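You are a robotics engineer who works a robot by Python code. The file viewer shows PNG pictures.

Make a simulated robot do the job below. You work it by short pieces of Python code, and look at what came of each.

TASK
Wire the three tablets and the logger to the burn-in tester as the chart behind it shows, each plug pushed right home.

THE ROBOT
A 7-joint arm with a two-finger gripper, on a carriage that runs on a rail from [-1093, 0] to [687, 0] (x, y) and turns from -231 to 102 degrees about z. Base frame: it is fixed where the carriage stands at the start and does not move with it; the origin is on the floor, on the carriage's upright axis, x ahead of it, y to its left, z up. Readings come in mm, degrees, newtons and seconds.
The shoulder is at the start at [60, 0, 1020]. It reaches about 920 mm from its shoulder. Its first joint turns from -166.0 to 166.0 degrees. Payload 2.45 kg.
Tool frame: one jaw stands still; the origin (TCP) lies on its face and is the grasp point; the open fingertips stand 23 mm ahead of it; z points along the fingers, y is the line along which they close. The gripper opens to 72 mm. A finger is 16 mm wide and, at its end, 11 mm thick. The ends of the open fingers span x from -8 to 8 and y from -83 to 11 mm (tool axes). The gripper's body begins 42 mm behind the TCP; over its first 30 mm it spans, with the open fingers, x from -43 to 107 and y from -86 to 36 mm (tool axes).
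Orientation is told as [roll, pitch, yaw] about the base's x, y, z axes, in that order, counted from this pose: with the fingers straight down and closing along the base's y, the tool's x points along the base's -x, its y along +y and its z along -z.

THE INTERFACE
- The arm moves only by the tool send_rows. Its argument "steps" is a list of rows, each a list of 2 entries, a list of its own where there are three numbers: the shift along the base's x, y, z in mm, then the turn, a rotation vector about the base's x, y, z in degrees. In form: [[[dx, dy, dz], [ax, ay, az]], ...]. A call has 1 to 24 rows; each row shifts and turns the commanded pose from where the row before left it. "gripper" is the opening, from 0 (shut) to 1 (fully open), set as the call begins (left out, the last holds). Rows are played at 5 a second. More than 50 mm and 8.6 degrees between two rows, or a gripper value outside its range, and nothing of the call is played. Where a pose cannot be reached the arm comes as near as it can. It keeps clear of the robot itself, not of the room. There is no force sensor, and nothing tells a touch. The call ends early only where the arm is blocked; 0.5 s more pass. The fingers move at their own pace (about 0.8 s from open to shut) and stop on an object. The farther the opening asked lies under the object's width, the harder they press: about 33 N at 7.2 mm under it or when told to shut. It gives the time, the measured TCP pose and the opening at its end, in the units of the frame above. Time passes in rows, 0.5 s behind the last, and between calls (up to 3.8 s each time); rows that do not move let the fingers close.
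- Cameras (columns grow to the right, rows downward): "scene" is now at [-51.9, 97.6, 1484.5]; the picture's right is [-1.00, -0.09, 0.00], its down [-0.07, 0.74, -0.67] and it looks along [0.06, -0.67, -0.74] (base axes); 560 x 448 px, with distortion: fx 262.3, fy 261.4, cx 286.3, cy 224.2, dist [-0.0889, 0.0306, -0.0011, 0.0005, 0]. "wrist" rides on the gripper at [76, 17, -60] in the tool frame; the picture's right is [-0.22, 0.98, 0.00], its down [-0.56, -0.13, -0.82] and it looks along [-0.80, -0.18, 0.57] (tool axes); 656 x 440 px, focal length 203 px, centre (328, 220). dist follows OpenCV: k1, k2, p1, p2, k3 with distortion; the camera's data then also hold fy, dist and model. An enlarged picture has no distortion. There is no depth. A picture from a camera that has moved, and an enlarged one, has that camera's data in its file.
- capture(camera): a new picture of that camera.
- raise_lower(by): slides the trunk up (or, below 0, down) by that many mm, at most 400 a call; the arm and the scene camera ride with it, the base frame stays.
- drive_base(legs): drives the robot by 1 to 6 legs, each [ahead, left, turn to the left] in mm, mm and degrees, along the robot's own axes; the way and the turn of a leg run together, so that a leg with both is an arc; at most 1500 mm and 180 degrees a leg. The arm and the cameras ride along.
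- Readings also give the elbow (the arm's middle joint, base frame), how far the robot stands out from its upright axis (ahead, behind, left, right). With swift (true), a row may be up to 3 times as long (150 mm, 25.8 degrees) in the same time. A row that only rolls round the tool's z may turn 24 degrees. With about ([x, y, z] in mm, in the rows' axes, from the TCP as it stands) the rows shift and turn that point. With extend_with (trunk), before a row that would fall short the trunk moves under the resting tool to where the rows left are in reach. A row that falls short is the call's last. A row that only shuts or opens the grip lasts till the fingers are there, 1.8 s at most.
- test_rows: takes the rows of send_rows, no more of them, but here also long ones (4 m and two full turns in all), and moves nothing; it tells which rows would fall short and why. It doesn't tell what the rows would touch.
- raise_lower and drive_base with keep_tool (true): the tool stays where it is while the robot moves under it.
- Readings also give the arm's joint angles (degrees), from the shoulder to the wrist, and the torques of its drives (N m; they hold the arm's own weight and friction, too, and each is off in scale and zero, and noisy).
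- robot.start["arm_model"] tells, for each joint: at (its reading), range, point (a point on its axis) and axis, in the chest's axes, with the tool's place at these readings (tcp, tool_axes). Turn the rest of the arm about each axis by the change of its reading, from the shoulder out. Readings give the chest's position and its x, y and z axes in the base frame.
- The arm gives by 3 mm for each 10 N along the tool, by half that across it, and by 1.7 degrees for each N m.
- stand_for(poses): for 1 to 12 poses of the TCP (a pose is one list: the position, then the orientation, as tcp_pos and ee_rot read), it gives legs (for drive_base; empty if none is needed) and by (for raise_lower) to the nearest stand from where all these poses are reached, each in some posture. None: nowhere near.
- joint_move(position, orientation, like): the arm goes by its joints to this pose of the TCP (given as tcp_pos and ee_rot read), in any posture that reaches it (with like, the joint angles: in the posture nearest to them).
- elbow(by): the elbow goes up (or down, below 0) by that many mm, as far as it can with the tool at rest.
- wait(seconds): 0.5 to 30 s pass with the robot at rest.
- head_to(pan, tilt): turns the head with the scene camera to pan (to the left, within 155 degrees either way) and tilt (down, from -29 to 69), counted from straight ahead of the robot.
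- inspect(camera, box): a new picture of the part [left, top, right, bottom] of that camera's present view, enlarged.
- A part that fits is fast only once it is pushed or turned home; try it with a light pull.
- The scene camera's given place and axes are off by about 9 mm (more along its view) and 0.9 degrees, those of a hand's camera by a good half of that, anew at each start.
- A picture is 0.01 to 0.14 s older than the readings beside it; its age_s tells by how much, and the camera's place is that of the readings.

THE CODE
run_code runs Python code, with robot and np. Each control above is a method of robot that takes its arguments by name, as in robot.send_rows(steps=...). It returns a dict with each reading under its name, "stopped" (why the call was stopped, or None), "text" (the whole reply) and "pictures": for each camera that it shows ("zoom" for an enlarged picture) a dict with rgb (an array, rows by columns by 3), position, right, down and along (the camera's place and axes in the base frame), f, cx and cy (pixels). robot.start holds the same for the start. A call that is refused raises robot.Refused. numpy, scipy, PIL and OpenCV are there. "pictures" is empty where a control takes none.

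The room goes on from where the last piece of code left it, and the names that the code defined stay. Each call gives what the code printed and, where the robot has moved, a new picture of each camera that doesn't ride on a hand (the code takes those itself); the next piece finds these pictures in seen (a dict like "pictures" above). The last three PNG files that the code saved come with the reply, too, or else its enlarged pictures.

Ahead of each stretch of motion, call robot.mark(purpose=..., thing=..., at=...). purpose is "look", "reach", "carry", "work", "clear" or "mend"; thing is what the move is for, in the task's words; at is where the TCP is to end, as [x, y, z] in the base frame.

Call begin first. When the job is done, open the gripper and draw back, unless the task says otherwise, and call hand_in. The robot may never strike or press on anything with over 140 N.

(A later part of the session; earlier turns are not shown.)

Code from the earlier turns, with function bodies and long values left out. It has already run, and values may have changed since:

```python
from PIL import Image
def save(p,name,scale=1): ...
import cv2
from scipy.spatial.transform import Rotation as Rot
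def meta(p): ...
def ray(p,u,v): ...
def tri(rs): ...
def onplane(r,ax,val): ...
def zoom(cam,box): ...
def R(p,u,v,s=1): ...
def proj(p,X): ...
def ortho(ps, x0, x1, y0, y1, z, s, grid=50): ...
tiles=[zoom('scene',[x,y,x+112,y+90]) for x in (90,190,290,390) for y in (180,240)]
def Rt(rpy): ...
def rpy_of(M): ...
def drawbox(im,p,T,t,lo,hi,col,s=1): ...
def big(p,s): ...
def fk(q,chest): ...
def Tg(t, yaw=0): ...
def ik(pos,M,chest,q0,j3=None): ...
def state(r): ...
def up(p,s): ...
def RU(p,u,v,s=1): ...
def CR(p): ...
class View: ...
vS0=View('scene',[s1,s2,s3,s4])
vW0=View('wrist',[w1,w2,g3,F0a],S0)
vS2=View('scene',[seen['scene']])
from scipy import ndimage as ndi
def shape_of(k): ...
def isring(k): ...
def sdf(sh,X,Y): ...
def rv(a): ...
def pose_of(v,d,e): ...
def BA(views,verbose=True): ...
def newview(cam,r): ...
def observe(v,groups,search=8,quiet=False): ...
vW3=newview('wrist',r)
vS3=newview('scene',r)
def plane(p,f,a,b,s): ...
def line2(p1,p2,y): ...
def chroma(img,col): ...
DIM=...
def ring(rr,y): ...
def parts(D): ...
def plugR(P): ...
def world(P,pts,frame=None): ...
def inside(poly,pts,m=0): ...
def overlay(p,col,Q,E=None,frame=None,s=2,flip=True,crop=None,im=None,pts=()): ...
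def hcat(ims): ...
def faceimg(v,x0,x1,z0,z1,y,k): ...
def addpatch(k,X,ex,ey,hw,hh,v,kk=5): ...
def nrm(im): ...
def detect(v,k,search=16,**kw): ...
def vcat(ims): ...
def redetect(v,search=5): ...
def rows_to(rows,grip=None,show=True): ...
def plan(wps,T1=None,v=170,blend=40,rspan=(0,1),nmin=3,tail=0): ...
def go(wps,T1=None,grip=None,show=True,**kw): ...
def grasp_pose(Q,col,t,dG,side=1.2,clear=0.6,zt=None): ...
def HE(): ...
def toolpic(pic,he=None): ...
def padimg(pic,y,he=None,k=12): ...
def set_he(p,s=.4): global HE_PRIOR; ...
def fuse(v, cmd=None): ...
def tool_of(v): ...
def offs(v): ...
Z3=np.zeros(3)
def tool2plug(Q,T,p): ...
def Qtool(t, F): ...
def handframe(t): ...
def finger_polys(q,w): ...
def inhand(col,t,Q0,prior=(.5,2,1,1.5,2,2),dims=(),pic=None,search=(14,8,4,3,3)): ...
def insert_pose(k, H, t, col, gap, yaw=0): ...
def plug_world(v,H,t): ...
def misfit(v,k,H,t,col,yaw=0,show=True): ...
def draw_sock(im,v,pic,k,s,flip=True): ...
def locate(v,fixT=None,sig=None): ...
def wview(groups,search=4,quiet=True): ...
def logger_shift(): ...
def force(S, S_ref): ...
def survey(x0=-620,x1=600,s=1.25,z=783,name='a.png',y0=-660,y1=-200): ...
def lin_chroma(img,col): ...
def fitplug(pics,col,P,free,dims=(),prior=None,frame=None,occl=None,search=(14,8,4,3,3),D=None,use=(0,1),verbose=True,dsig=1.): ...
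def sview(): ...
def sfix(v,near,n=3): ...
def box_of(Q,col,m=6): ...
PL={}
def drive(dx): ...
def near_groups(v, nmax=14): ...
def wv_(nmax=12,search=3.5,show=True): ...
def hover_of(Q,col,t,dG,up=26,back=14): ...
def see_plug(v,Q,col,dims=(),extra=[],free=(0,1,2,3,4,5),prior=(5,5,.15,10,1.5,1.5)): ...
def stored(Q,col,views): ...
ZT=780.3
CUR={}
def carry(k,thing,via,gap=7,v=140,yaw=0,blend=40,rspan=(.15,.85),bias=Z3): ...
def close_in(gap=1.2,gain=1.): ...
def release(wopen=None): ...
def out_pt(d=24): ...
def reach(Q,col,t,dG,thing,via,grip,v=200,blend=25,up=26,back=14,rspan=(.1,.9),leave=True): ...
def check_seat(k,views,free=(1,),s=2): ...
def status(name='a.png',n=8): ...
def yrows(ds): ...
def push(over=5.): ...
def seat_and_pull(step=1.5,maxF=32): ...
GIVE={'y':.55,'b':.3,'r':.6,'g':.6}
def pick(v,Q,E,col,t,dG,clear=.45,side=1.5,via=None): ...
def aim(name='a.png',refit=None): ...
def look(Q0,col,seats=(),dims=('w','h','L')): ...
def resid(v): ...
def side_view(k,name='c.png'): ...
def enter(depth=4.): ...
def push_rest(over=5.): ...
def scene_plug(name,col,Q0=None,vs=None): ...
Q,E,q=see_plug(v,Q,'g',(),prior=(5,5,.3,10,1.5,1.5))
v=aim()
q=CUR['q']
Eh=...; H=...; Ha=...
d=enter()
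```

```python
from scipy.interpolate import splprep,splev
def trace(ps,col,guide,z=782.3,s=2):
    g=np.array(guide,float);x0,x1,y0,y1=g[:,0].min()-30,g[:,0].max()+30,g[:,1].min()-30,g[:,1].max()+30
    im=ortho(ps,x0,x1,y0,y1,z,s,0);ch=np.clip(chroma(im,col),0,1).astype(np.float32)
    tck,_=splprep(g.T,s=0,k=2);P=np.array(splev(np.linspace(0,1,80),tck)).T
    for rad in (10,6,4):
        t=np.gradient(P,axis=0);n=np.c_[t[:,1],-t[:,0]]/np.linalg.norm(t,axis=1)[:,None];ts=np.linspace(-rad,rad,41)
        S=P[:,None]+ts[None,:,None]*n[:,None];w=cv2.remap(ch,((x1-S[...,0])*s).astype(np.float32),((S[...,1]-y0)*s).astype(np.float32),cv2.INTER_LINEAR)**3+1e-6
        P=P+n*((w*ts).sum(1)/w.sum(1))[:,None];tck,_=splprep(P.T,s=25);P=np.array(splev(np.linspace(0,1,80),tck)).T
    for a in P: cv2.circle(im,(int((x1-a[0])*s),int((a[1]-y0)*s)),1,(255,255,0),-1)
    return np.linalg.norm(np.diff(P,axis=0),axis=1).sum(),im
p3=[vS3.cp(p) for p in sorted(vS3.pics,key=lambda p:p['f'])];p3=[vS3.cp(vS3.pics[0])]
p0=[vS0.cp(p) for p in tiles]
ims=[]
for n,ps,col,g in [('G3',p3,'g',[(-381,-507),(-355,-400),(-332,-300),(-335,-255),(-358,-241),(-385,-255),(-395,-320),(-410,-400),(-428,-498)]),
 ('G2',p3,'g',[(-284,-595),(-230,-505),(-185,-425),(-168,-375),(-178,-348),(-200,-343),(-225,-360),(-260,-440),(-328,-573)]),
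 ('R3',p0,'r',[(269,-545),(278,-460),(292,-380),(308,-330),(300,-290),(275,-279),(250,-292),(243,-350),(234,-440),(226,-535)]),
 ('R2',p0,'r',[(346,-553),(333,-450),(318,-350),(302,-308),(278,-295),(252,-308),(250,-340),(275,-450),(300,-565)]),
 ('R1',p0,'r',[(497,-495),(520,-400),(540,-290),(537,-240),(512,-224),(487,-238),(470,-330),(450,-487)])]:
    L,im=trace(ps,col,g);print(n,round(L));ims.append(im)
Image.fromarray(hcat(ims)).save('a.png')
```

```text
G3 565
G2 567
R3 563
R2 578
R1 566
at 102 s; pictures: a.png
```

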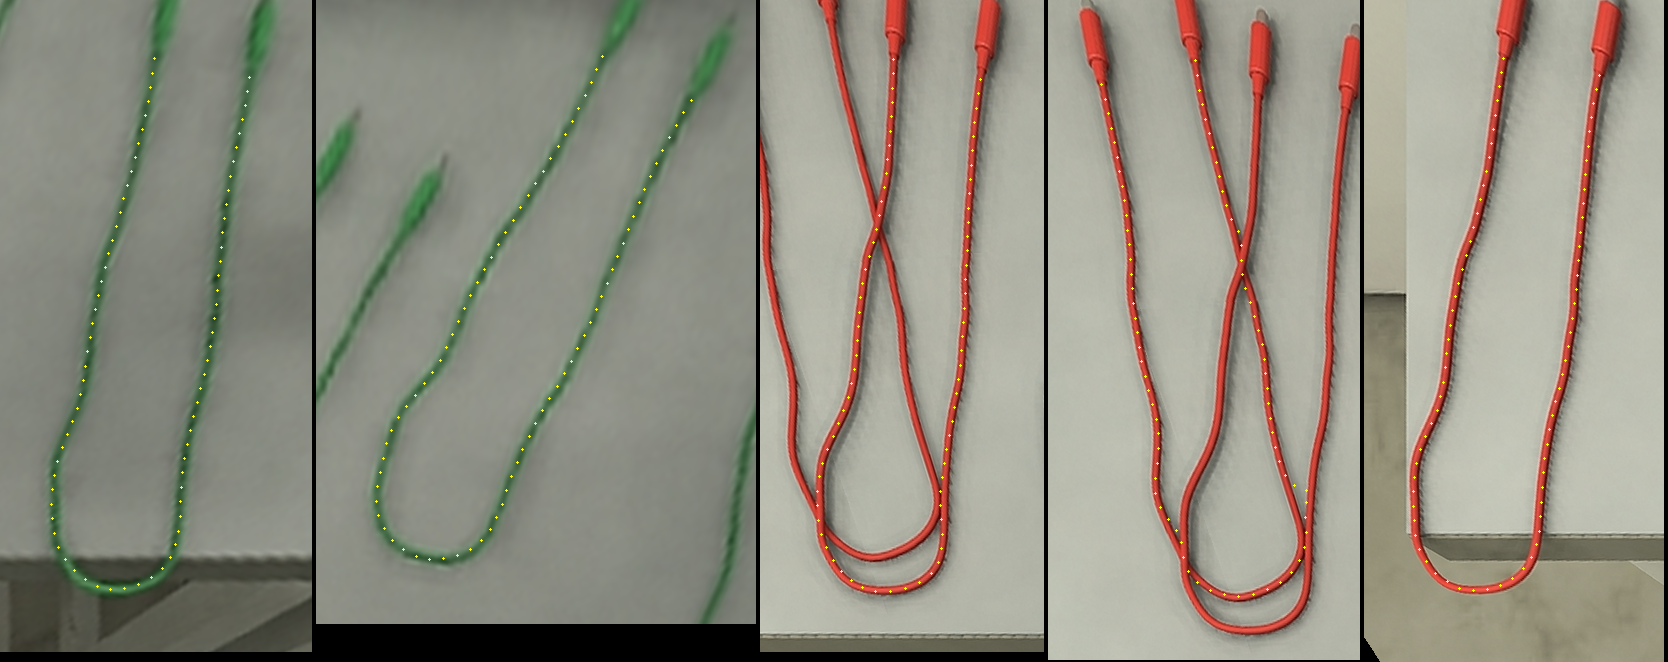

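```python
ims=[]
for n,Q in {'G2a':[-299,-627,784.4,-26,0,0],'G2b':[-342,-606,784.4,-25,0,0],'G3a':[-388,-541,784.4,-10,0,0],'G3b':[-434,-532,784.4,-11,0,0]}.items():
    ex=stored(Q,'g',[vS0,vS3,vW0,vW3,vS2]);PL[n],E=fitplug(ex,'g',Q,[0,1,3],search=(20,12,8,4,3));ims.append(overlay(ex[0],'g',PL[n],E,s=3,flip=False,crop=30))
Image.fromarray(hcat(ims)).save('c.png')
release()
reach(PL['G2a'],'g',30,13.5,'green audio lead plug for AUDIO 3',[lambda o,h:np.array([h[0]+70,-565,o[2]-20])],14.5,v=220,blend=70,up=30,back=16)
v,Q,E=look(PL['G2a'],'g',[],dims=())
```

```text
fit [-297.72 -623.91  784.4   -27.09    0.      0.  ] {} n 113 med 0.28 bad 0
fit [-340.59 -601.9   784.4   -27.12    0.      0.  ] {} n 275 med 0.17 bad 0
fit [-386.32 -538.21  784.4   -10.52    0.      0.  ] {} n 266 med 0.42 bad 0
fit [-433.55 -528.96  784.4   -10.93    0.      0.  ] {} n 246 med 0.29 bad 0
t 104.8 cmd [-273.91 -589.71  834.82] read-cmd [-1.19  0.01 -1.02] [0.08 0.15 0.09] w 14.1 
  q [ 42.2  28.1  20.6  97.9 -30.2  31.3   9.9] tau [ -0.34 -20.99   2.11  -7.49  -0.26  -0.52   0.11] 
  seen rU U3 nU3 uU Cr worst 1.0 true-cmd [-0.16  0.48  0.8 ] [ 0.07 -0.01  0.08]
fit [-297.78 -624.09  784.1   -27.08   -0.23    0.  ] {} n 170 med 0.14 bad 0
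at 105 s; pictures: scene, c.png, a.png, b.png
```

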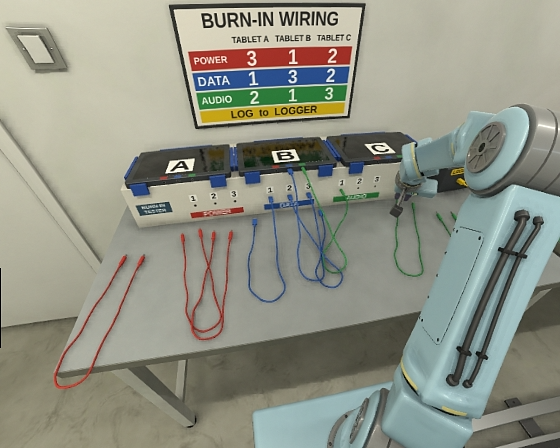

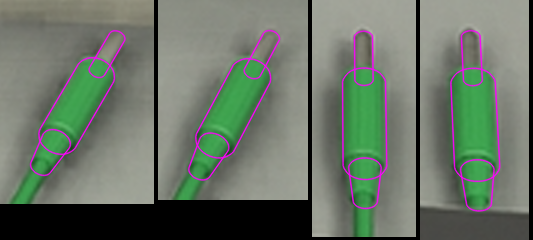

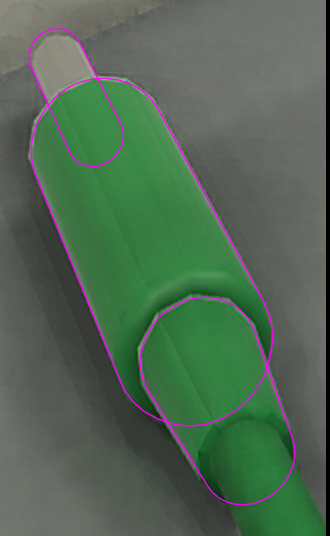

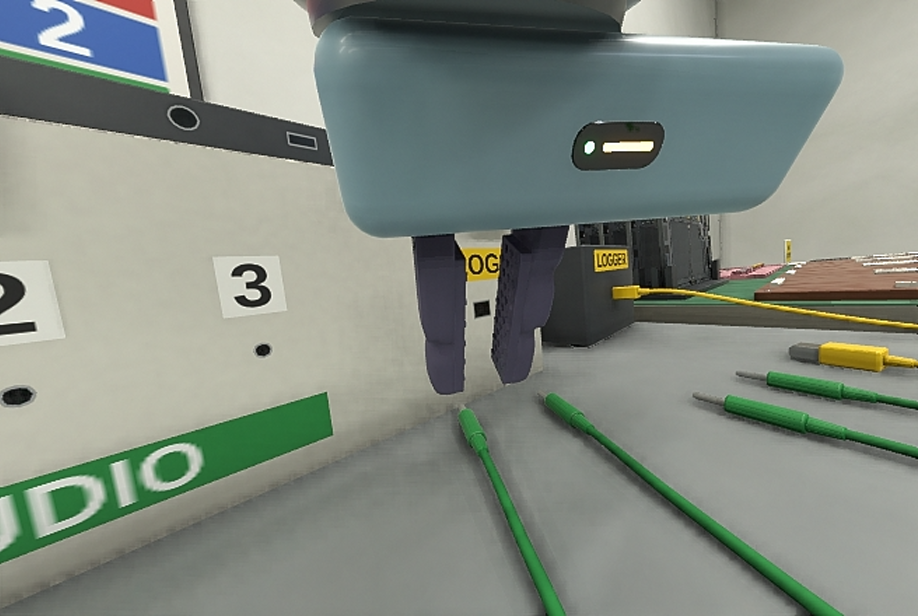

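```python
def pick(v,Q,E,col,t,dG,clear=.45,side=1.5,via=None):
    for k in('w','h','L'): DIM[col][k]=float(E[k])
    dp,dR=offs(v);g,T=grasp_pose(Q,col,t,dG,side=side,clear=clear)
    go(([] if via is None else [g-dp+via])+[g-dp],dR.T@T,v=75,show=False)
    rows_to([(Z3,Z3)],grip=0)
    w=wv_(12);T,p=tool_of(w);F=T.T@(Q[:3]-p);side_=-F[1]-DIM[col]['w']/2;F[1]=-(DIM[col]['w']/2-GIVE[col]);H0=Qtool(t,F)
    H0[4]=Rot.from_matrix(Tg(t)@T.T@plugR(Q)).as_euler('ZXY',degrees=True)[1]
    H,q=inhand(col,t,H0,prior=(.3,.04,.2,1.,1.,1.) if DIM[col]['box'] else (.15,.2,.2,.25,.5,.01))
    print('  expected',H0,'side gap was %.2f'%side_,'tip over table %.2f'%((p+T@np.array([8,0,23.]))[2]-ZT))
    CUR.update(col=col,t=t,H=H*.5+H0*.5 if not DIM[col]['box'] else (H*.35+H0*.65),H0=H0,Hg=H,im=overlay(q,col,H,frame=handframe(t),s=1.5,crop=110))
_status=status
def status(name='a.png',n=12): return _status(name,n)
pick(v,Q,E,'g',30,13.5,clear=.4)
carry('U3','green audio lead plug to AUDIO 3',[lambda p,ip:p+[16,16,36],lambda p,ip:ip+[-6,12,-2]],rspan=(.2,.85))
aim();close_in(1.5);v=aim()
```

```text
t 106.6 cmd [-281.08 -604.56  803.81] read-cmd [-0.52 -0.44 -0.81] [0.02 0.11 0.2 ] w 8.6 
  q [ 39.9  32.2  18.2  96.4 -31.2  28.   12.4] tau [  0.22 -21.12   2.07  -6.19  -0.12  -0.25   0.04] 
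  seen rU U3 nU3 worst 0.9 true-cmd [-0.39 -0.79  0.07] [-0.01 -0.08  0.13]
fit [ -3.77 -24.1  -19.62  -0.29  -0.79  -0.  ] {} n 79 med 0.24 bad 0
  expected [ -3.67 -24.09 -19.8    0.    -0.19   0.  ] side gap was 1.93 tip over table -0.33
t 108.7 cmd [-214.79 -599.09  854.74] read-cmd [-1.11  0.49 -0.94] [0.16 0.17 0.  ] w 8.6 
  q [ 54.1  29.7  40.8  97.7 -25.4  36.4 -19.8] tau [ -0.38 -19.31   4.04  -7.85  -0.13  -0.47   0.01] 
  seen nU2 U2 uU tU nLOG LOG mLOG nU1 lU worst 0.5 true-cmd [-0.63 -0.23 -0.39] [0.02 0.19 0.01]
fit [ -3.76 -24.1  -19.7   -0.29  -0.7   -0.  ] {} n 62 med 0.39 bad 3
  tip-socket [-0.71  6.78 -0.36] angles [-0.04 -0.13  0.19]
  seen nU2 U2 uU tU nU1 nLOG LOG mLOG lU worst 0.9 true-cmd [-0.07 -0.45 -0.9 ] [ 0.05  0.15 -0.02]
fit [ -3.78 -24.1  -19.65  -0.33  -0.82  -0.  ] {} n 68 med 0.37 bad 2
  tip-socket [ 0.57  1.29 -0.53] angles [-0.06 -0.09  0.15]
at 109 s; pictures: scene, a.png
```

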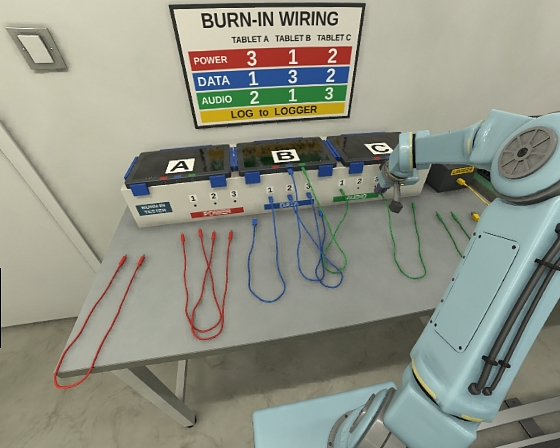

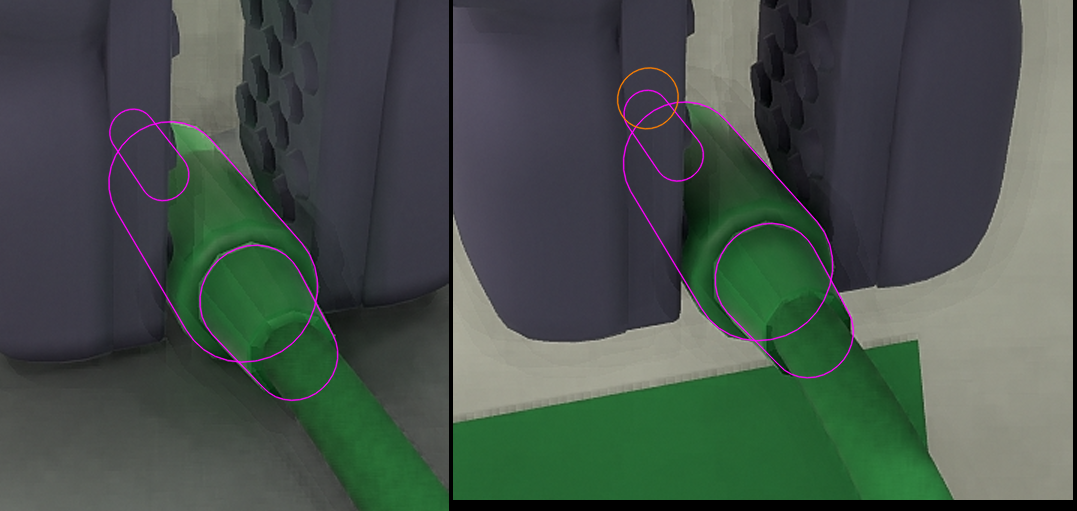

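```python
d=enter();assert d>2.3
push_rest();seat_and_pull()
```

```text
front-socket [-0.05  9.72  0.22] slip [-0.03  0.03 -0.07 -0.05  0.09] lag [-0.2   0.24 -0.6 ] F [-2.01 -2.26  0.78] n 9
  tip depth 3.3 lag 0.7
  front-socket [-0.07 -0.98  0.22] slip [ 0.04 -0.01 -0.04  0.21 -0.1 ] lag [-0.15  3.45 -0.47] F [ -1.39 -11.69   1.09] n 9
  front-socket [-0.08 -1.01  0.22] slip [ 0.06  0.   -0.05  0.27 -0.07] lag [-0.14  4.86 -0.41] F [ -2.43 -17.93   0.85] n 9
  front-socket [-0.12 -1.01  0.16] slip [ 0.05  0.04 -0.05  0.26 -0.05] lag [-0.2  -2.16 -0.68] F [0.95 4.   3.08] n 9
  PULL moved out 0.01
at 113 s; pictures: scene, b.png
```

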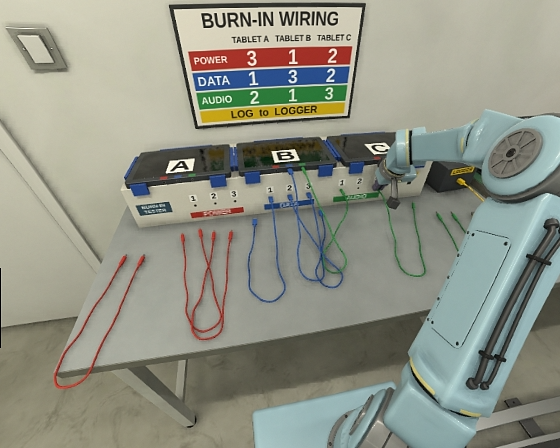

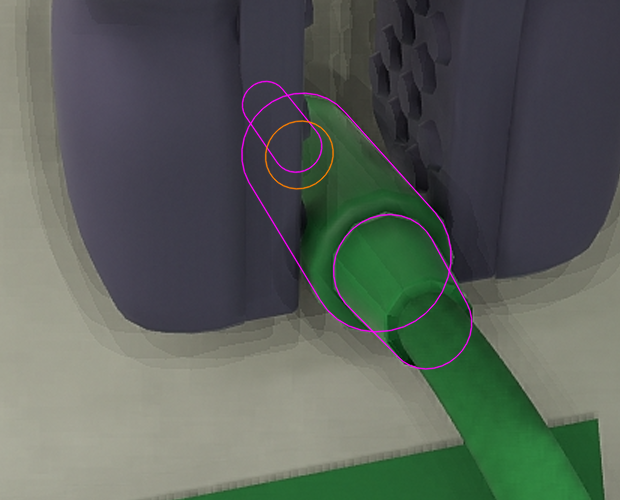

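```python
release()
reach(PL['G2b'],'g',20,13,'free plug of the AUDIO 3 lead, for tablet C',[lambda o,h:np.array([h[0]+25,h[1]-5,o[2]])],14.5,v=170,blend=40,up=30,back=16)
v,Q,E=look(PL['G2b'],'g',['U3'],dims=())
```

```text
t 115.2 cmd [-318.9  -571.9   835.25] read-cmd [-1.3  -0.2  -0.25] [0.09 0.17 0.15] w 13.9 
  q [ 49.6  32.8  26.2  88.3 -32.5  49.9  -3.6] tau [ -0.42 -22.28   2.8   -7.39  -0.25  -0.41   0.08] 
  seen LOG rU nU3 Cb worst 1.8 true-cmd [-0.29 -0.86  0.47] [0.1  0.03 0.21]
fit [-340.85 -602.51  784.    -27.03   -0.45    0.  ] {} n 216 med 0.12 bad 0
U3 body-face gap [ 0.02 -1.18  0.05] [ 0.34 -0.13  0.  ] n 223 med 0.23
at 115 s; pictures: scene, a.png, b.png
```

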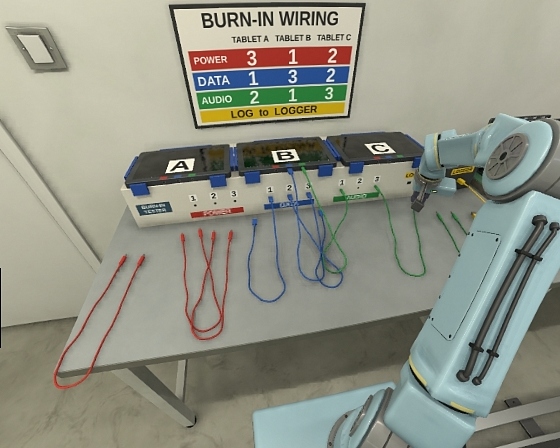

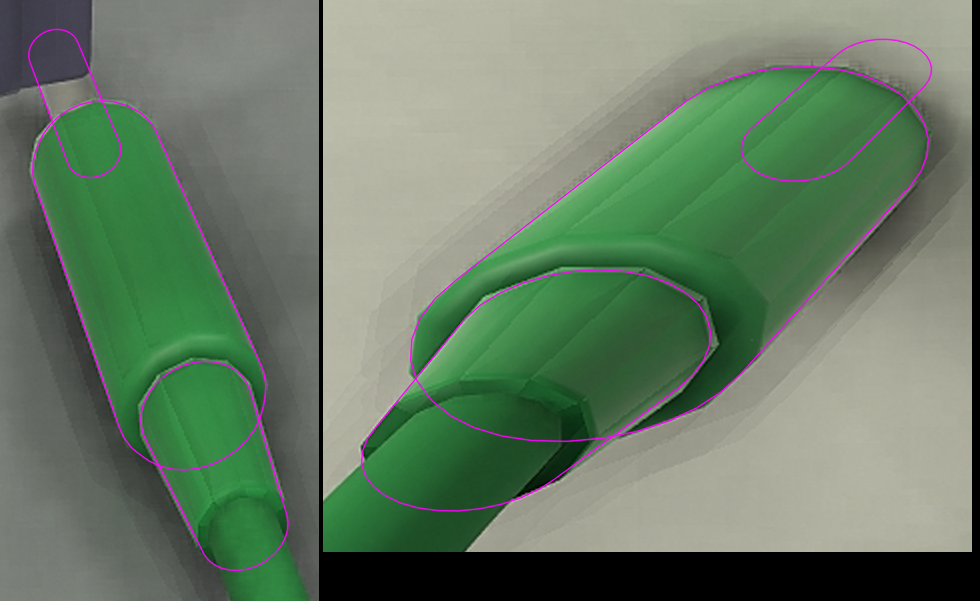

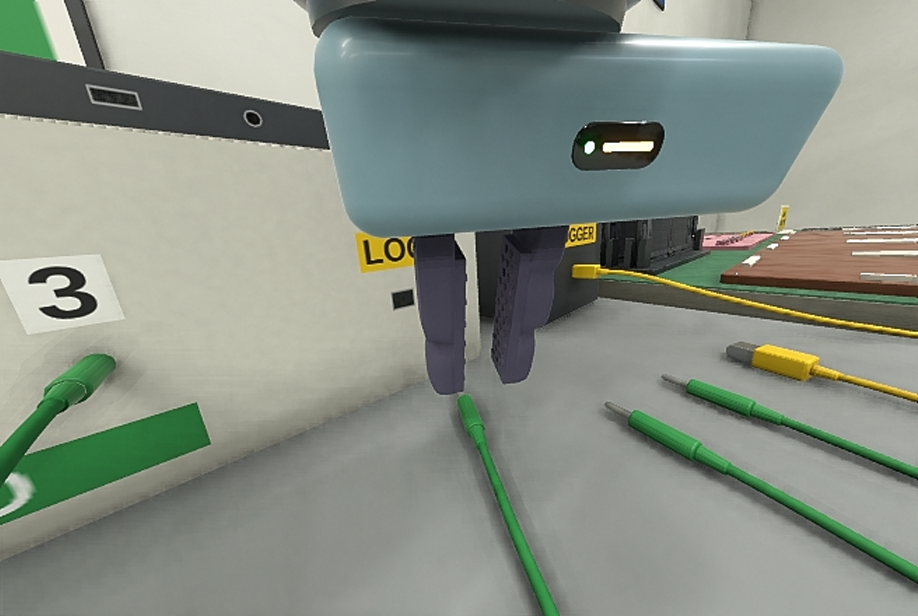

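```python
pick(v,Q,E,'g',20,13.5,clear=.35)
carry('Cg','AUDIO 3 lead plug to tablet C green socket',[lambda p,ip:np.array([p[0]+20,p[1]+4,890]),lambda p,ip:ip+[-4,18,-2]],v=160,blend=45,rspan=(.1,.85))
aim();close_in(1.5);v=aim()
```

```text
t 117.0 cmd [-325.95 -585.37  804.53] read-cmd [-0.15  0.17 -0.03] [ 0.23  0.07 -0.1 ] w 8.4 
  q [ 47.8  36.4  24.4  87.2 -33.2  46.9  -1.2] tau [ -0.37 -23.63   3.7   -6.94  -0.08  -0.39   0.  ] 
  seen rU worst 0.0 true-cmd [-0.51 -0.75 -0.08] [ 0.19  0.09 -0.12]
fit [ -3.83 -21.17 -20.31   0.08  -0.26  -0.  ] {} n 130 med 0.27 bad 2
  expected [ -3.67 -21.19 -20.45   0.    -0.51   0.  ] side gap was 1.10 tip over table -0.19
t 119.0 cmd [-275.73 -602.91  938.4 ] read-cmd [ 0.63 -0.49 -0.7 ] [0.03 0.19 0.06] w 8.4 
  q [ 51.7  32.8  38.1  72.6 -34.6  73.1 -37.3] tau [  0.55 -22.34   3.97  -7.5    0.14  -0.36   0.07] 
  seen Cb gCb Cr gCr nLOG mLOG LOG nU3 nU2 U2 rU uU worst 1.0 true-cmd [-0.02 -0.47  0.6 ] [0.04 0.17 0.08]
fit [ -3.79 -21.17 -20.34   0.08  -0.32  -0.  ] {} n 89 med 0.25 bad 0
  tip-socket [-0.02  6.54  0.61] angles [ 0.1  -0.08  0.17]
  seen Cb gCb Cr gCr nLOG mLOG LOG nU3 nU2 U2 rU uU worst 0.9 true-cmd [-0.7   0.1  -0.06] [-0.    0.15  0.03]
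fit [ -3.81 -21.17 -20.33   0.03  -0.33  -0.  ] {} n 83 med 0.25 bad 0
  tip-socket [-0.72  2.05 -0.64] angles [ 0.04 -0.12  0.15]
at 120 s; pictures: scene, a.png
```

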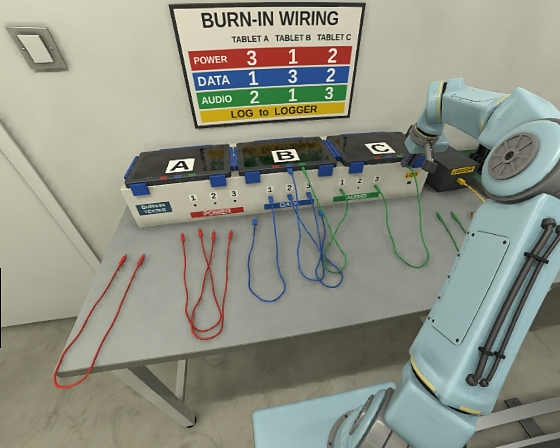

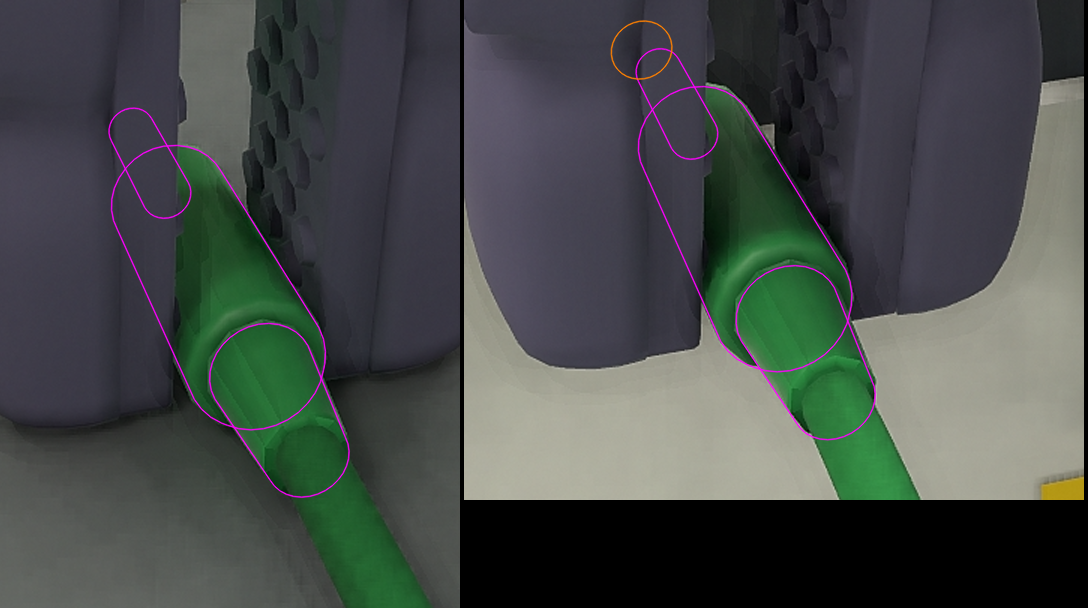

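```python
CUR['e']=CUR['e']*[.85,1,.8]
d=enter();assert d>2.3
push_rest(5.5);seat_and_pull()
```

```text
front-socket [-0.03 10.02 -0.39] slip [-0.06  0.06  0.04 -0.08  0.19] lag [-0.62  1.1  -0.27] F [ 0.09 -2.39  1.11] n 12
  tip depth 3.0 lag 1.0
  front-socket [-0.03 -1.2  -0.34] slip [-0.1   0.05  0.26 -0.17 -0.33] lag [-0.66  4.25 -0.08] F [ -2.27 -13.5    2.79] n 10
  front-socket [-0.04 -1.71 -0.33] slip [-0.09  0.07  0.23 -0.15 -0.28] lag [-0.68  5.22 -0.04] F [ -1.97 -16.75   2.95] n 10
  front-socket [-0.06 -1.75 -0.32] slip [-0.11  0.11  0.19 -0.2  -0.12] lag [-0.68  6.58  0.07] F [ -3.63 -22.85   3.36] n 10
  front-socket [-0.06 -1.66 -0.38] slip [-0.11  0.08  0.18 -0.1  -0.16] lag [-0.63 -1.4  -0.32] F [1.39 2.94 1.68] n 11
  PULL moved out 0.09
at 123 s; pictures: scene, b.png
```

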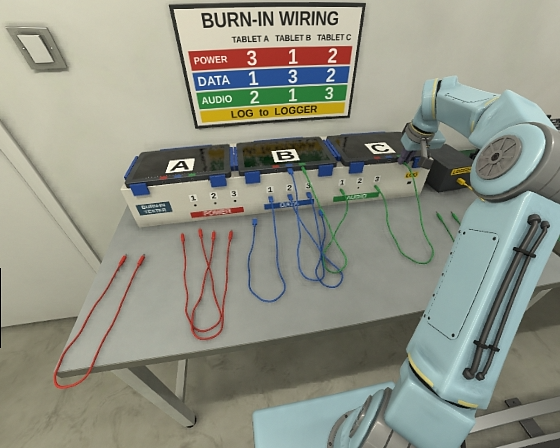

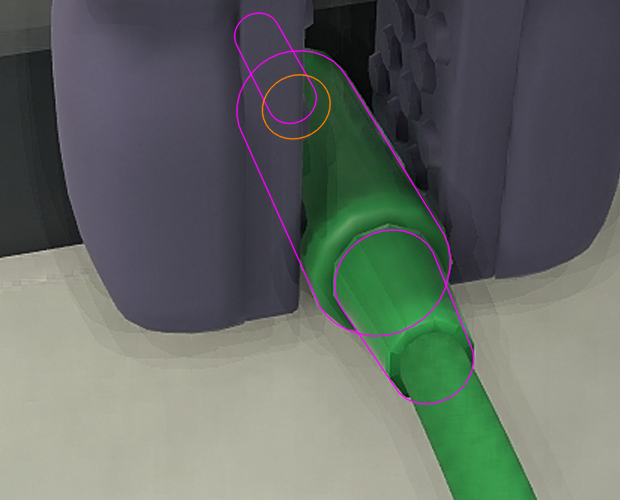

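```python
release()
reach(PL['G3a'],'g',30,13.5,'green audio lead plug for AUDIO 2',[lambda o,h:np.array([h[0]+15,h[1]-25,o[2]-12])],14.5,v=190,blend=55,up=30,back=16)
v,Q,E=look(PL['G3a'],'g',[],dims=())
vs=sview();sfix(vs,np.array([-100.,-610,830]))
Image.fromarray(hcat([check_seat(k,[vs]) for k in('U1','U3','Bg','Cg')])).save('c.png')
```

```text
t 125.8 cmd [-373.26 -498.64  834.82] read-cmd [-0.24  0.54 -1.12] [-0.07  0.19  0.22] w 13.9 
  q [ 73.9  31.1  40.2  99.3 -17.1  34.4 -34.8] tau [ -0.35 -20.75   4.14  -6.95  -0.08  -0.43   0.05] 
  seen mLOG LOG nLOG rU Cb Cr nU3 U2 uU worst 1.6 true-cmd [-0.93  0.69 -0.35] [-0.21  0.18  0.05]
fit [-386.11 -538.31  784.    -11.     -0.6     0.  ] {} n 186 med 0.13 bad 0
U1 body-face gap [-0.01 -0.44  0.  ] [0.34 0.21 0.  ] n 43 med 0.18
U3 body-face gap [-0.01 -0.2   0.01] [0.32 0.28 0.  ] n 46 med 0.18
Bg body-face gap [-0.02 -1.34  0.01] [0.85 0.39 0.  ] n 41 med 0.41
Cg body-face gap [-0.01 -1.06  0.01] [0.5  0.65 0.  ] n 45 med 0.21
at 126 s; pictures: scene, a.png, b.png, c.png
```

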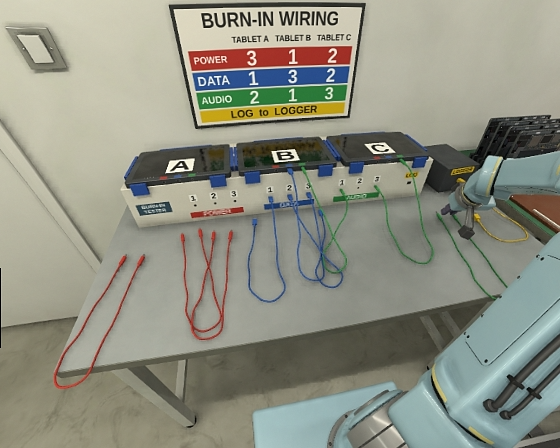

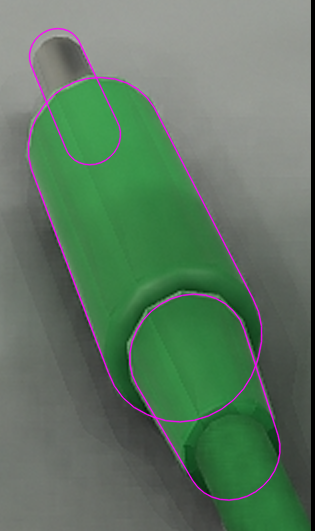

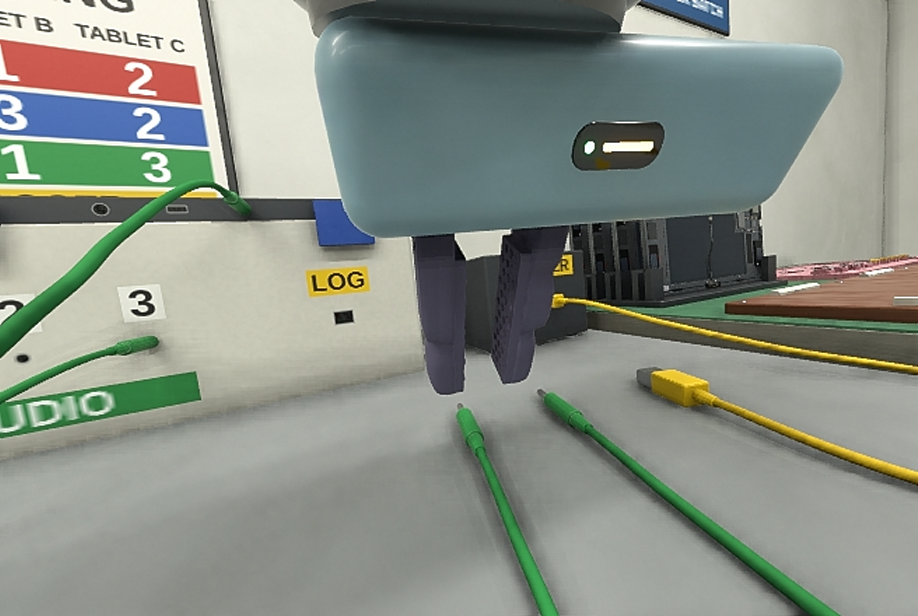

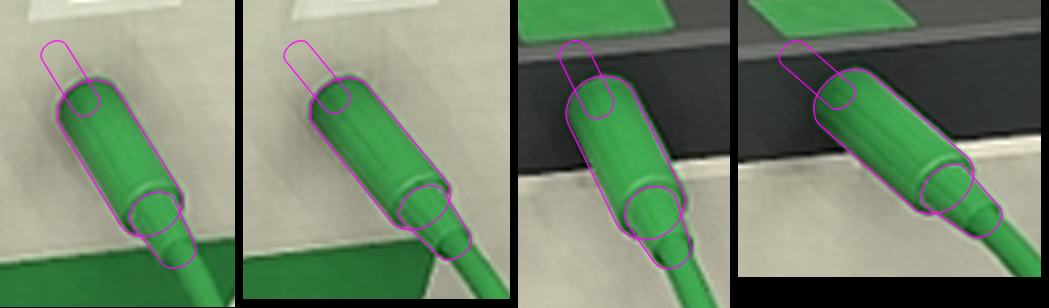

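```python
def curve3d(pa,la,pb,lb):
    lb=np.array(lb,float);t=np.linspace(0,len(lb)-1,300);dense=np.c_[np.interp(t,np.arange(len(lb)),lb[:,0]),np.interp(t,np.arange(len(lb)),lb[:,1])]
    rb=[pb(*u) for u in dense];out=[]
    for u in la:
        ra=pa(*u);c=[tri([ra,r]) for r in rb];i=int(np.argmin([x[1][0] for x in c]));out.append(np.r_[c[i][0],c[i][1][0]])
    return np.array(out)
pic=vs.shoot([[-200,-640,930],[-330,-380,780],[-330,-640,930],[-200,-380,780]]);save(pic,'a.png',1.5)
Cs=vs.cp(pic);Cw=v.cp(v.pics[0])
m=chroma(pic['rgb'],'g')>.45
for u in [(215,186),(190,188),(160,202),(130,222),(95,262),(60,298),(30,322),(2,343)]:
    o,d=RU(Cw,*u,1.4);X=o+np.arange(60,260,.5)[:,None]*d;uv=np.round(proj(Cs,X)).astype(int);ok=(uv[:,0]>=0)&(uv[:,0]<560)&(uv[:,1]>=0)&(uv[:,1]<445)
    hit=np.zeros(len(X),bool);hit[ok]=m[uv[ok,1],uv[ok,0]];lab,n=ndi.label(hit);print(u,[X[lab==i+1].mean(0).round(0) for i in range(n)])
```

```text
(215, 186) [array([-276., -611.,  921.]), array([-267., -640.,  931.])]
(190, 188) [array([-281., -566.,  905.]), array([-279., -570.,  906.])]
(160, 202) [array([-277., -549.,  894.])]
(130, 222) [array([-276., -532.,  882.])]
(95, 262) [array([-306., -461.,  859.]), array([-306., -462.,  860.]), array([-275., -514.,  867.])]
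(60, 298) [array([-304., -458.,  855.]), array([-301., -463.,  855.]), array([-275., -503.,  857.])]
(30, 322) [array([-303., -455.,  852.]), array([-274., -496.,  852.]), array([-202., -598.,  854.]), array([-197., -604.,  854.])]
(2, 343) [array([-273., -491.,  849.]), array([-208., -577.,  846.]), array([-196., -592.,  846.])]
at 126 s; pictures: a.png
```

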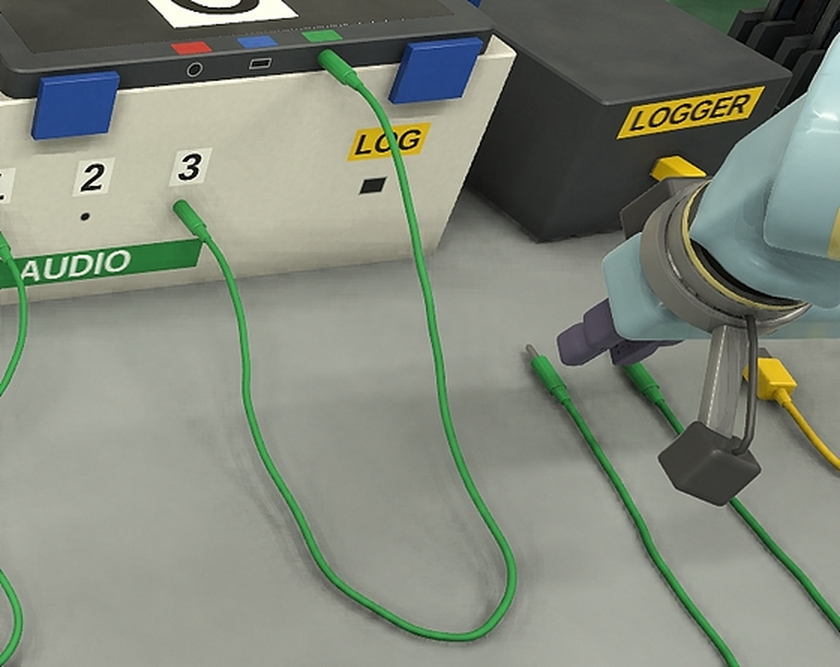

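```python
pick(v,Q,E,'g',30,14,clear=.35)
carry('U2','green audio lead plug to AUDIO 2',[lambda p,ip:np.array([p[0]+15,-465,898]),lambda p,ip:np.array([ip[0]-15,-468,896]),lambda p,ip:ip+[0,35,4]],v=200,blend=55,rspan=(.05,.6))
aim();close_in(1.5);v=aim()
```

```text
t 127.8 cmd [-374.72 -514.68  804.92] read-cmd [-0.98  1.58 -0.52] [ 0.05  0.49 -0.14] w 8.5 
  q [ 69.5  34.   36.5  99.  -18.1  30.6 -31.1] tau [  0.3  -20.57   4.05  -6.08  -0.02  -0.31   0.03] 
  seen LOG rU nU3 Cb Cr worst 2.1 true-cmd [-0.62  0.85 -0.33] [-0.1   0.33 -0.11]
fit [ -3.58 -26.08 -20.98   0.46   0.02  -0.  ] {} n 83 med 0.21 bad 0
  expected [ -3.67 -26.13 -20.57   0.    -0.69   0.  ] side gap was 1.64 tip over table 0.36
t 130.9 cmd [-159.75 -596.96  855.79] read-cmd [-0.95  0.46  0.31] [-0.23  0.35 -0.14] w 8.5 
  q [ 47.3  25.3  37.3 102.7 -23.5  32.5 -13.1] tau [ -0.77 -18.79   3.6   -7.24  -0.08  -0.59   0.04] 
  seen nU1 tU rU rD nD3 nLOG LOG mLOG worst 1.6 true-cmd [-0.82 -0.28 -0.1 ] [-0.02  0.24 -0.09]
fit [ -3.49 -26.08 -21.08   0.64   0.37  -0.  ] {} n 62 med 0.29 bad 1
  tip-socket [-0.95  6.72 -0.05] angles [-0.02 -0.12  0.24]
  seen nU1 tU nU3 rU rD nD3 nLOG LOG mLOG worst 2.1 true-cmd [-0.44 -0.31 -0.39] [ 0.01  0.2  -0.09]
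fit [ -3.55 -26.08 -20.98   0.47   0.05  -0.  ] {} n 63 med 0.30 bad 0
  tip-socket [ 0.38  1.48 -0.31] angles [-0.03 -0.09  0.2 ]
at 132 s; pictures: scene, a.png
```

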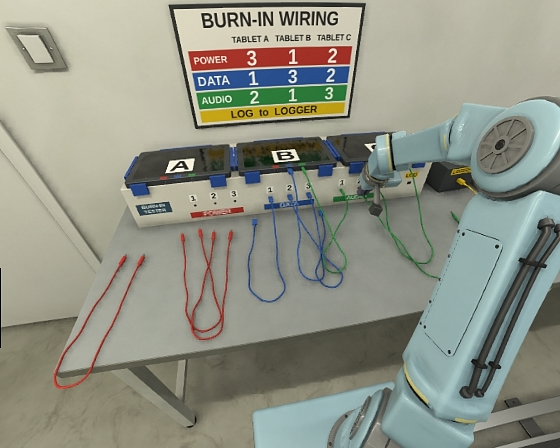

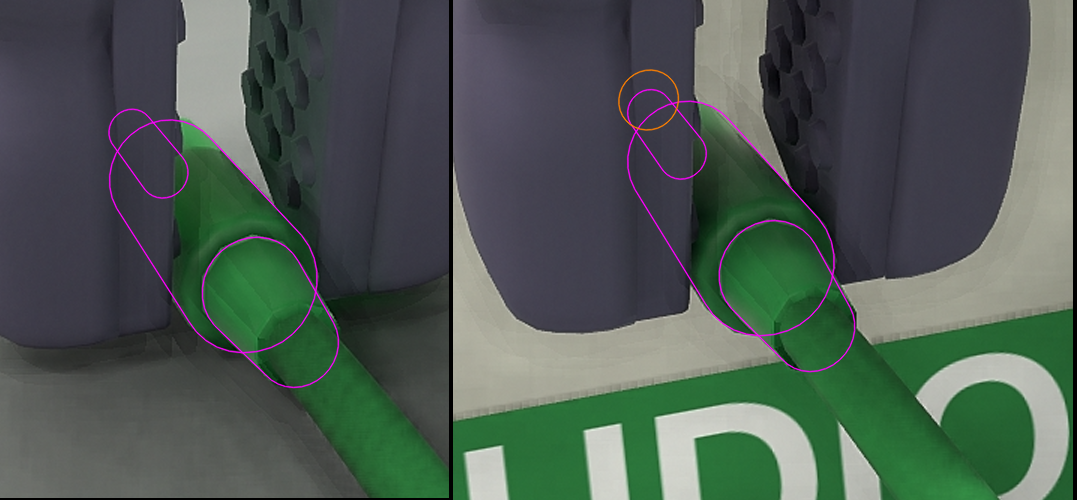

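```python
CUR['e']=CUR['e']*[.85,1,.8]
d=enter();assert d>2.3
push_rest(6.5);seat_and_pull()
vs=sview();sfix(vs,np.array([-20.,-610,830]))
pic=vs.shoot([[100,-640,930],[-160,-330,780],[-160,-640,930],[100,-330,780]]);save(pic,'a.png',1.9)
Image.fromarray(scene_plug('B3a','b',vs=vs)).save('c.png')
```

```text
front-socket [-0.32 10.32 -0.02] slip [ 0.08 -0.14 -0.21  0.32  0.28] lag [-0.83  1.01 -0.32] F [-0.49 -1.81  0.79] n 9
  tip depth 2.7 lag 1.3
  front-socket [-0.25 -0.85  0.01] slip [ 0.05 -0.08 -0.2   0.2   0.25] lag [-0.77  5.18 -0.09] F [ -1.3  -13.27   2.69] n 8
  front-socket [-0.23 -0.87  0.03] slip [ 0.05 -0.09 -0.21  0.17  0.3 ] lag [-0.74  6.57  0.03] F [ -1.74 -20.26   2.36] n 8
  front-socket [-0.17 -0.85 -0.07] slip [ 0.02 -0.06 -0.14  0.11  0.12] lag [-0.67 -1.85 -0.48] F [1.43 6.79 3.33] n 8
  PULL moved out 0.02
fit [ -42.69 -620.64  783.73   -7.27    0.      0.  ] {} n 49 med 0.23 bad 12
at 135 s; pictures: scene, b.png, a.png, c.png
```

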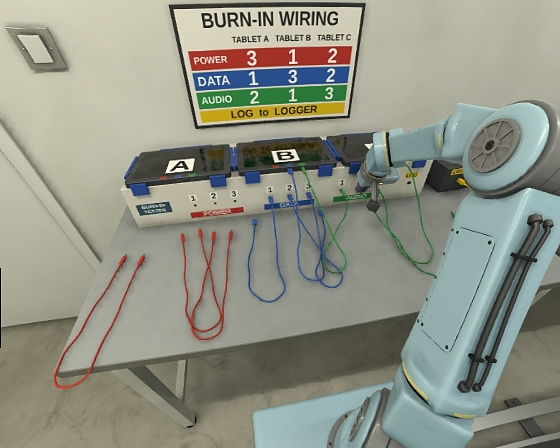

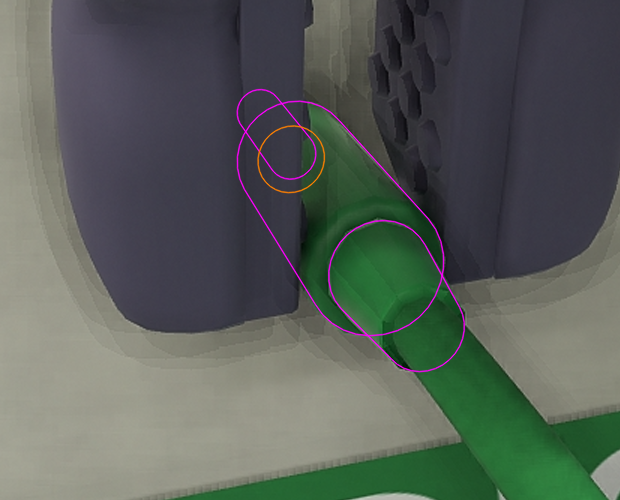

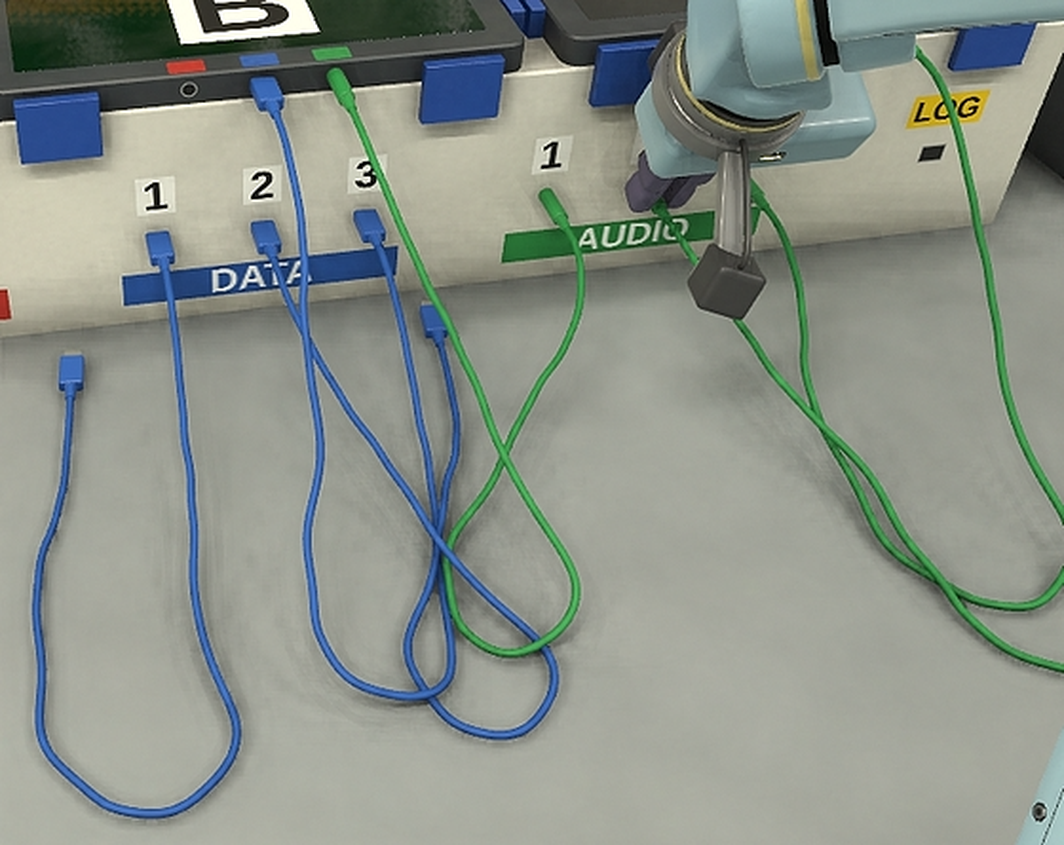

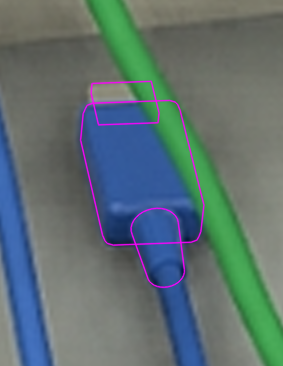

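```python
release()
gq,_=grasp_pose(PL['B3a'],'b',30,13)
robot.mark(purpose='reach',thing='free plug of the DATA 2 lead, for tablet C',at=[float(a) for a in gq])
o=out_pt();go([o,[-64,-588,880],[-62,-584,838]],Tg(30,2),grip=18,v=150,blend=25)
v,Q,E=look(PL['B3a'],'b',[])
vs=sview();sfix(vs,np.array([60.,-610,830]));pic=vs.shoot([[100,-640,930],[-160,-330,780],[-160,-640,930],[100,-330,780]]);save(pic,'c.png',1.7)
```

```text
t 137.6 cmd [ -62. -584.  838.] read-cmd [ 0.8 -0.3 -0.1] [ 0.09  0.35 -0.3 ] w 18.2 
  q [ 35.   21.3  33.7 111.4 -28.3  25.4   3.8] tau [  0.26 -16.84   2.71  -7.15  -0.18  -0.49  -0.03] 
  seen rD nD3 nD2 uU nU2 nU3 tD nD1 Br worst 3.3 true-cmd [ 0.11 -0.46 -0.25] [-0.19  0.3  -0.29]
fit [ -42.55 -621.02  783.67   -6.28   -0.45    0.15] {'w': 12.29, 'h': 6.89, 'L': 21.68} n 217 med 0.09 bad 8
at 138 s; pictures: scene, a.png, b.png, c.png
```

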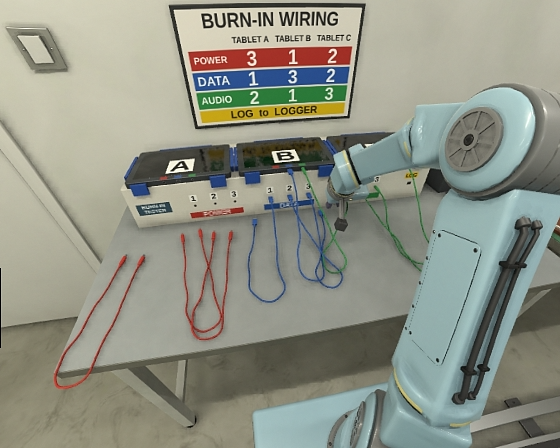

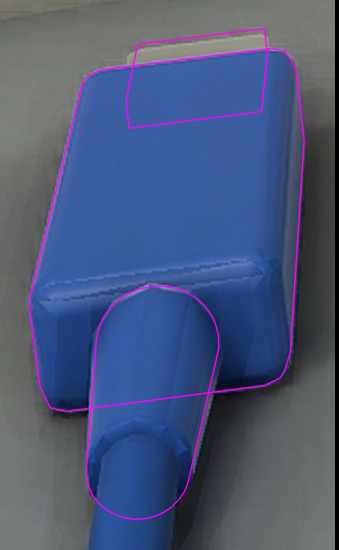

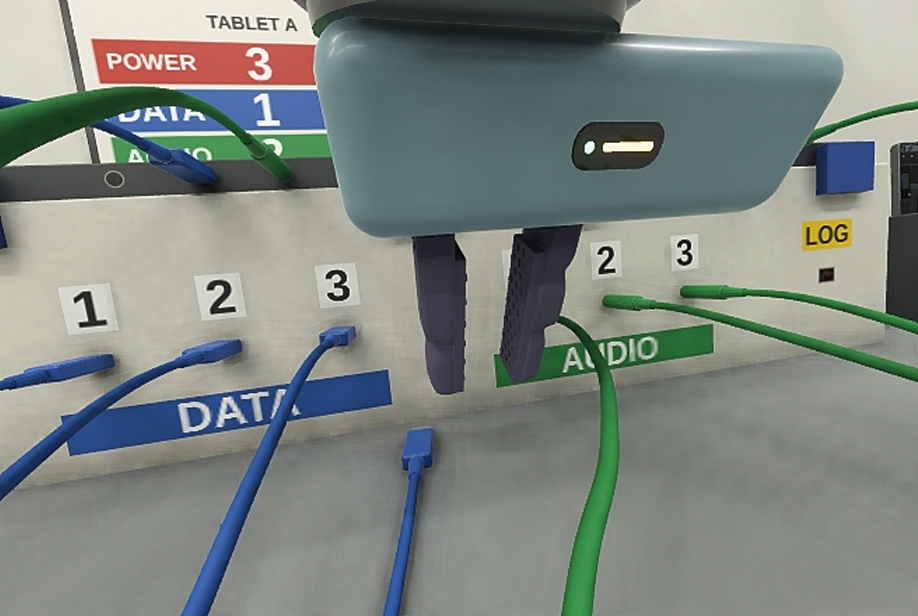

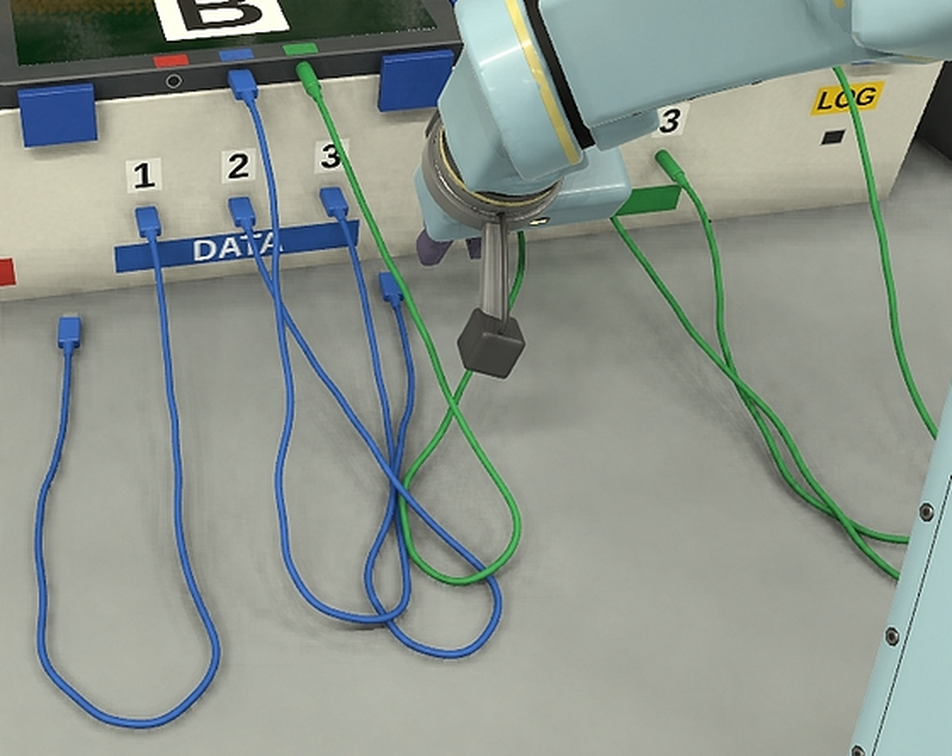

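```python
pick(v,Q,E,'b',30,13,via=np.array([-1.,5,15]))
vs=sview();pic=vs.shoot([[100,-640,930],[-160,-330,780],[-160,-640,930],[100,-330,780]]);save(pic,'c.png',1.7)
```

```text
t 140.0 cmd [ -32.32 -596.42  804.92] read-cmd [-2.08  0.32 -0.72] [-0.22  0.04 -0.06] w 11.2 
  q [ 17.4  23.2  18.3 112.3 -35.   20.5  24.8] tau [ -0.15 -18.28   1.87  -6.57  -0.19  -0.42   0.11] 
  seen tD nD2 tU uU rU nD1 worst 1.1 true-cmd [-0.76 -0.34 -0.35] [-0.12 -0.02 -0.03]
fit [ -5.68 -25.16 -20.68  -0.02  -0.56   1.24] {} n 106 med 0.15 bad 1
  expected [ -5.84 -25.16 -20.81   0.    -0.56   0.  ] side gap was 0.84 tip over table 0.34
at 140 s; pictures: scene, c.png
```

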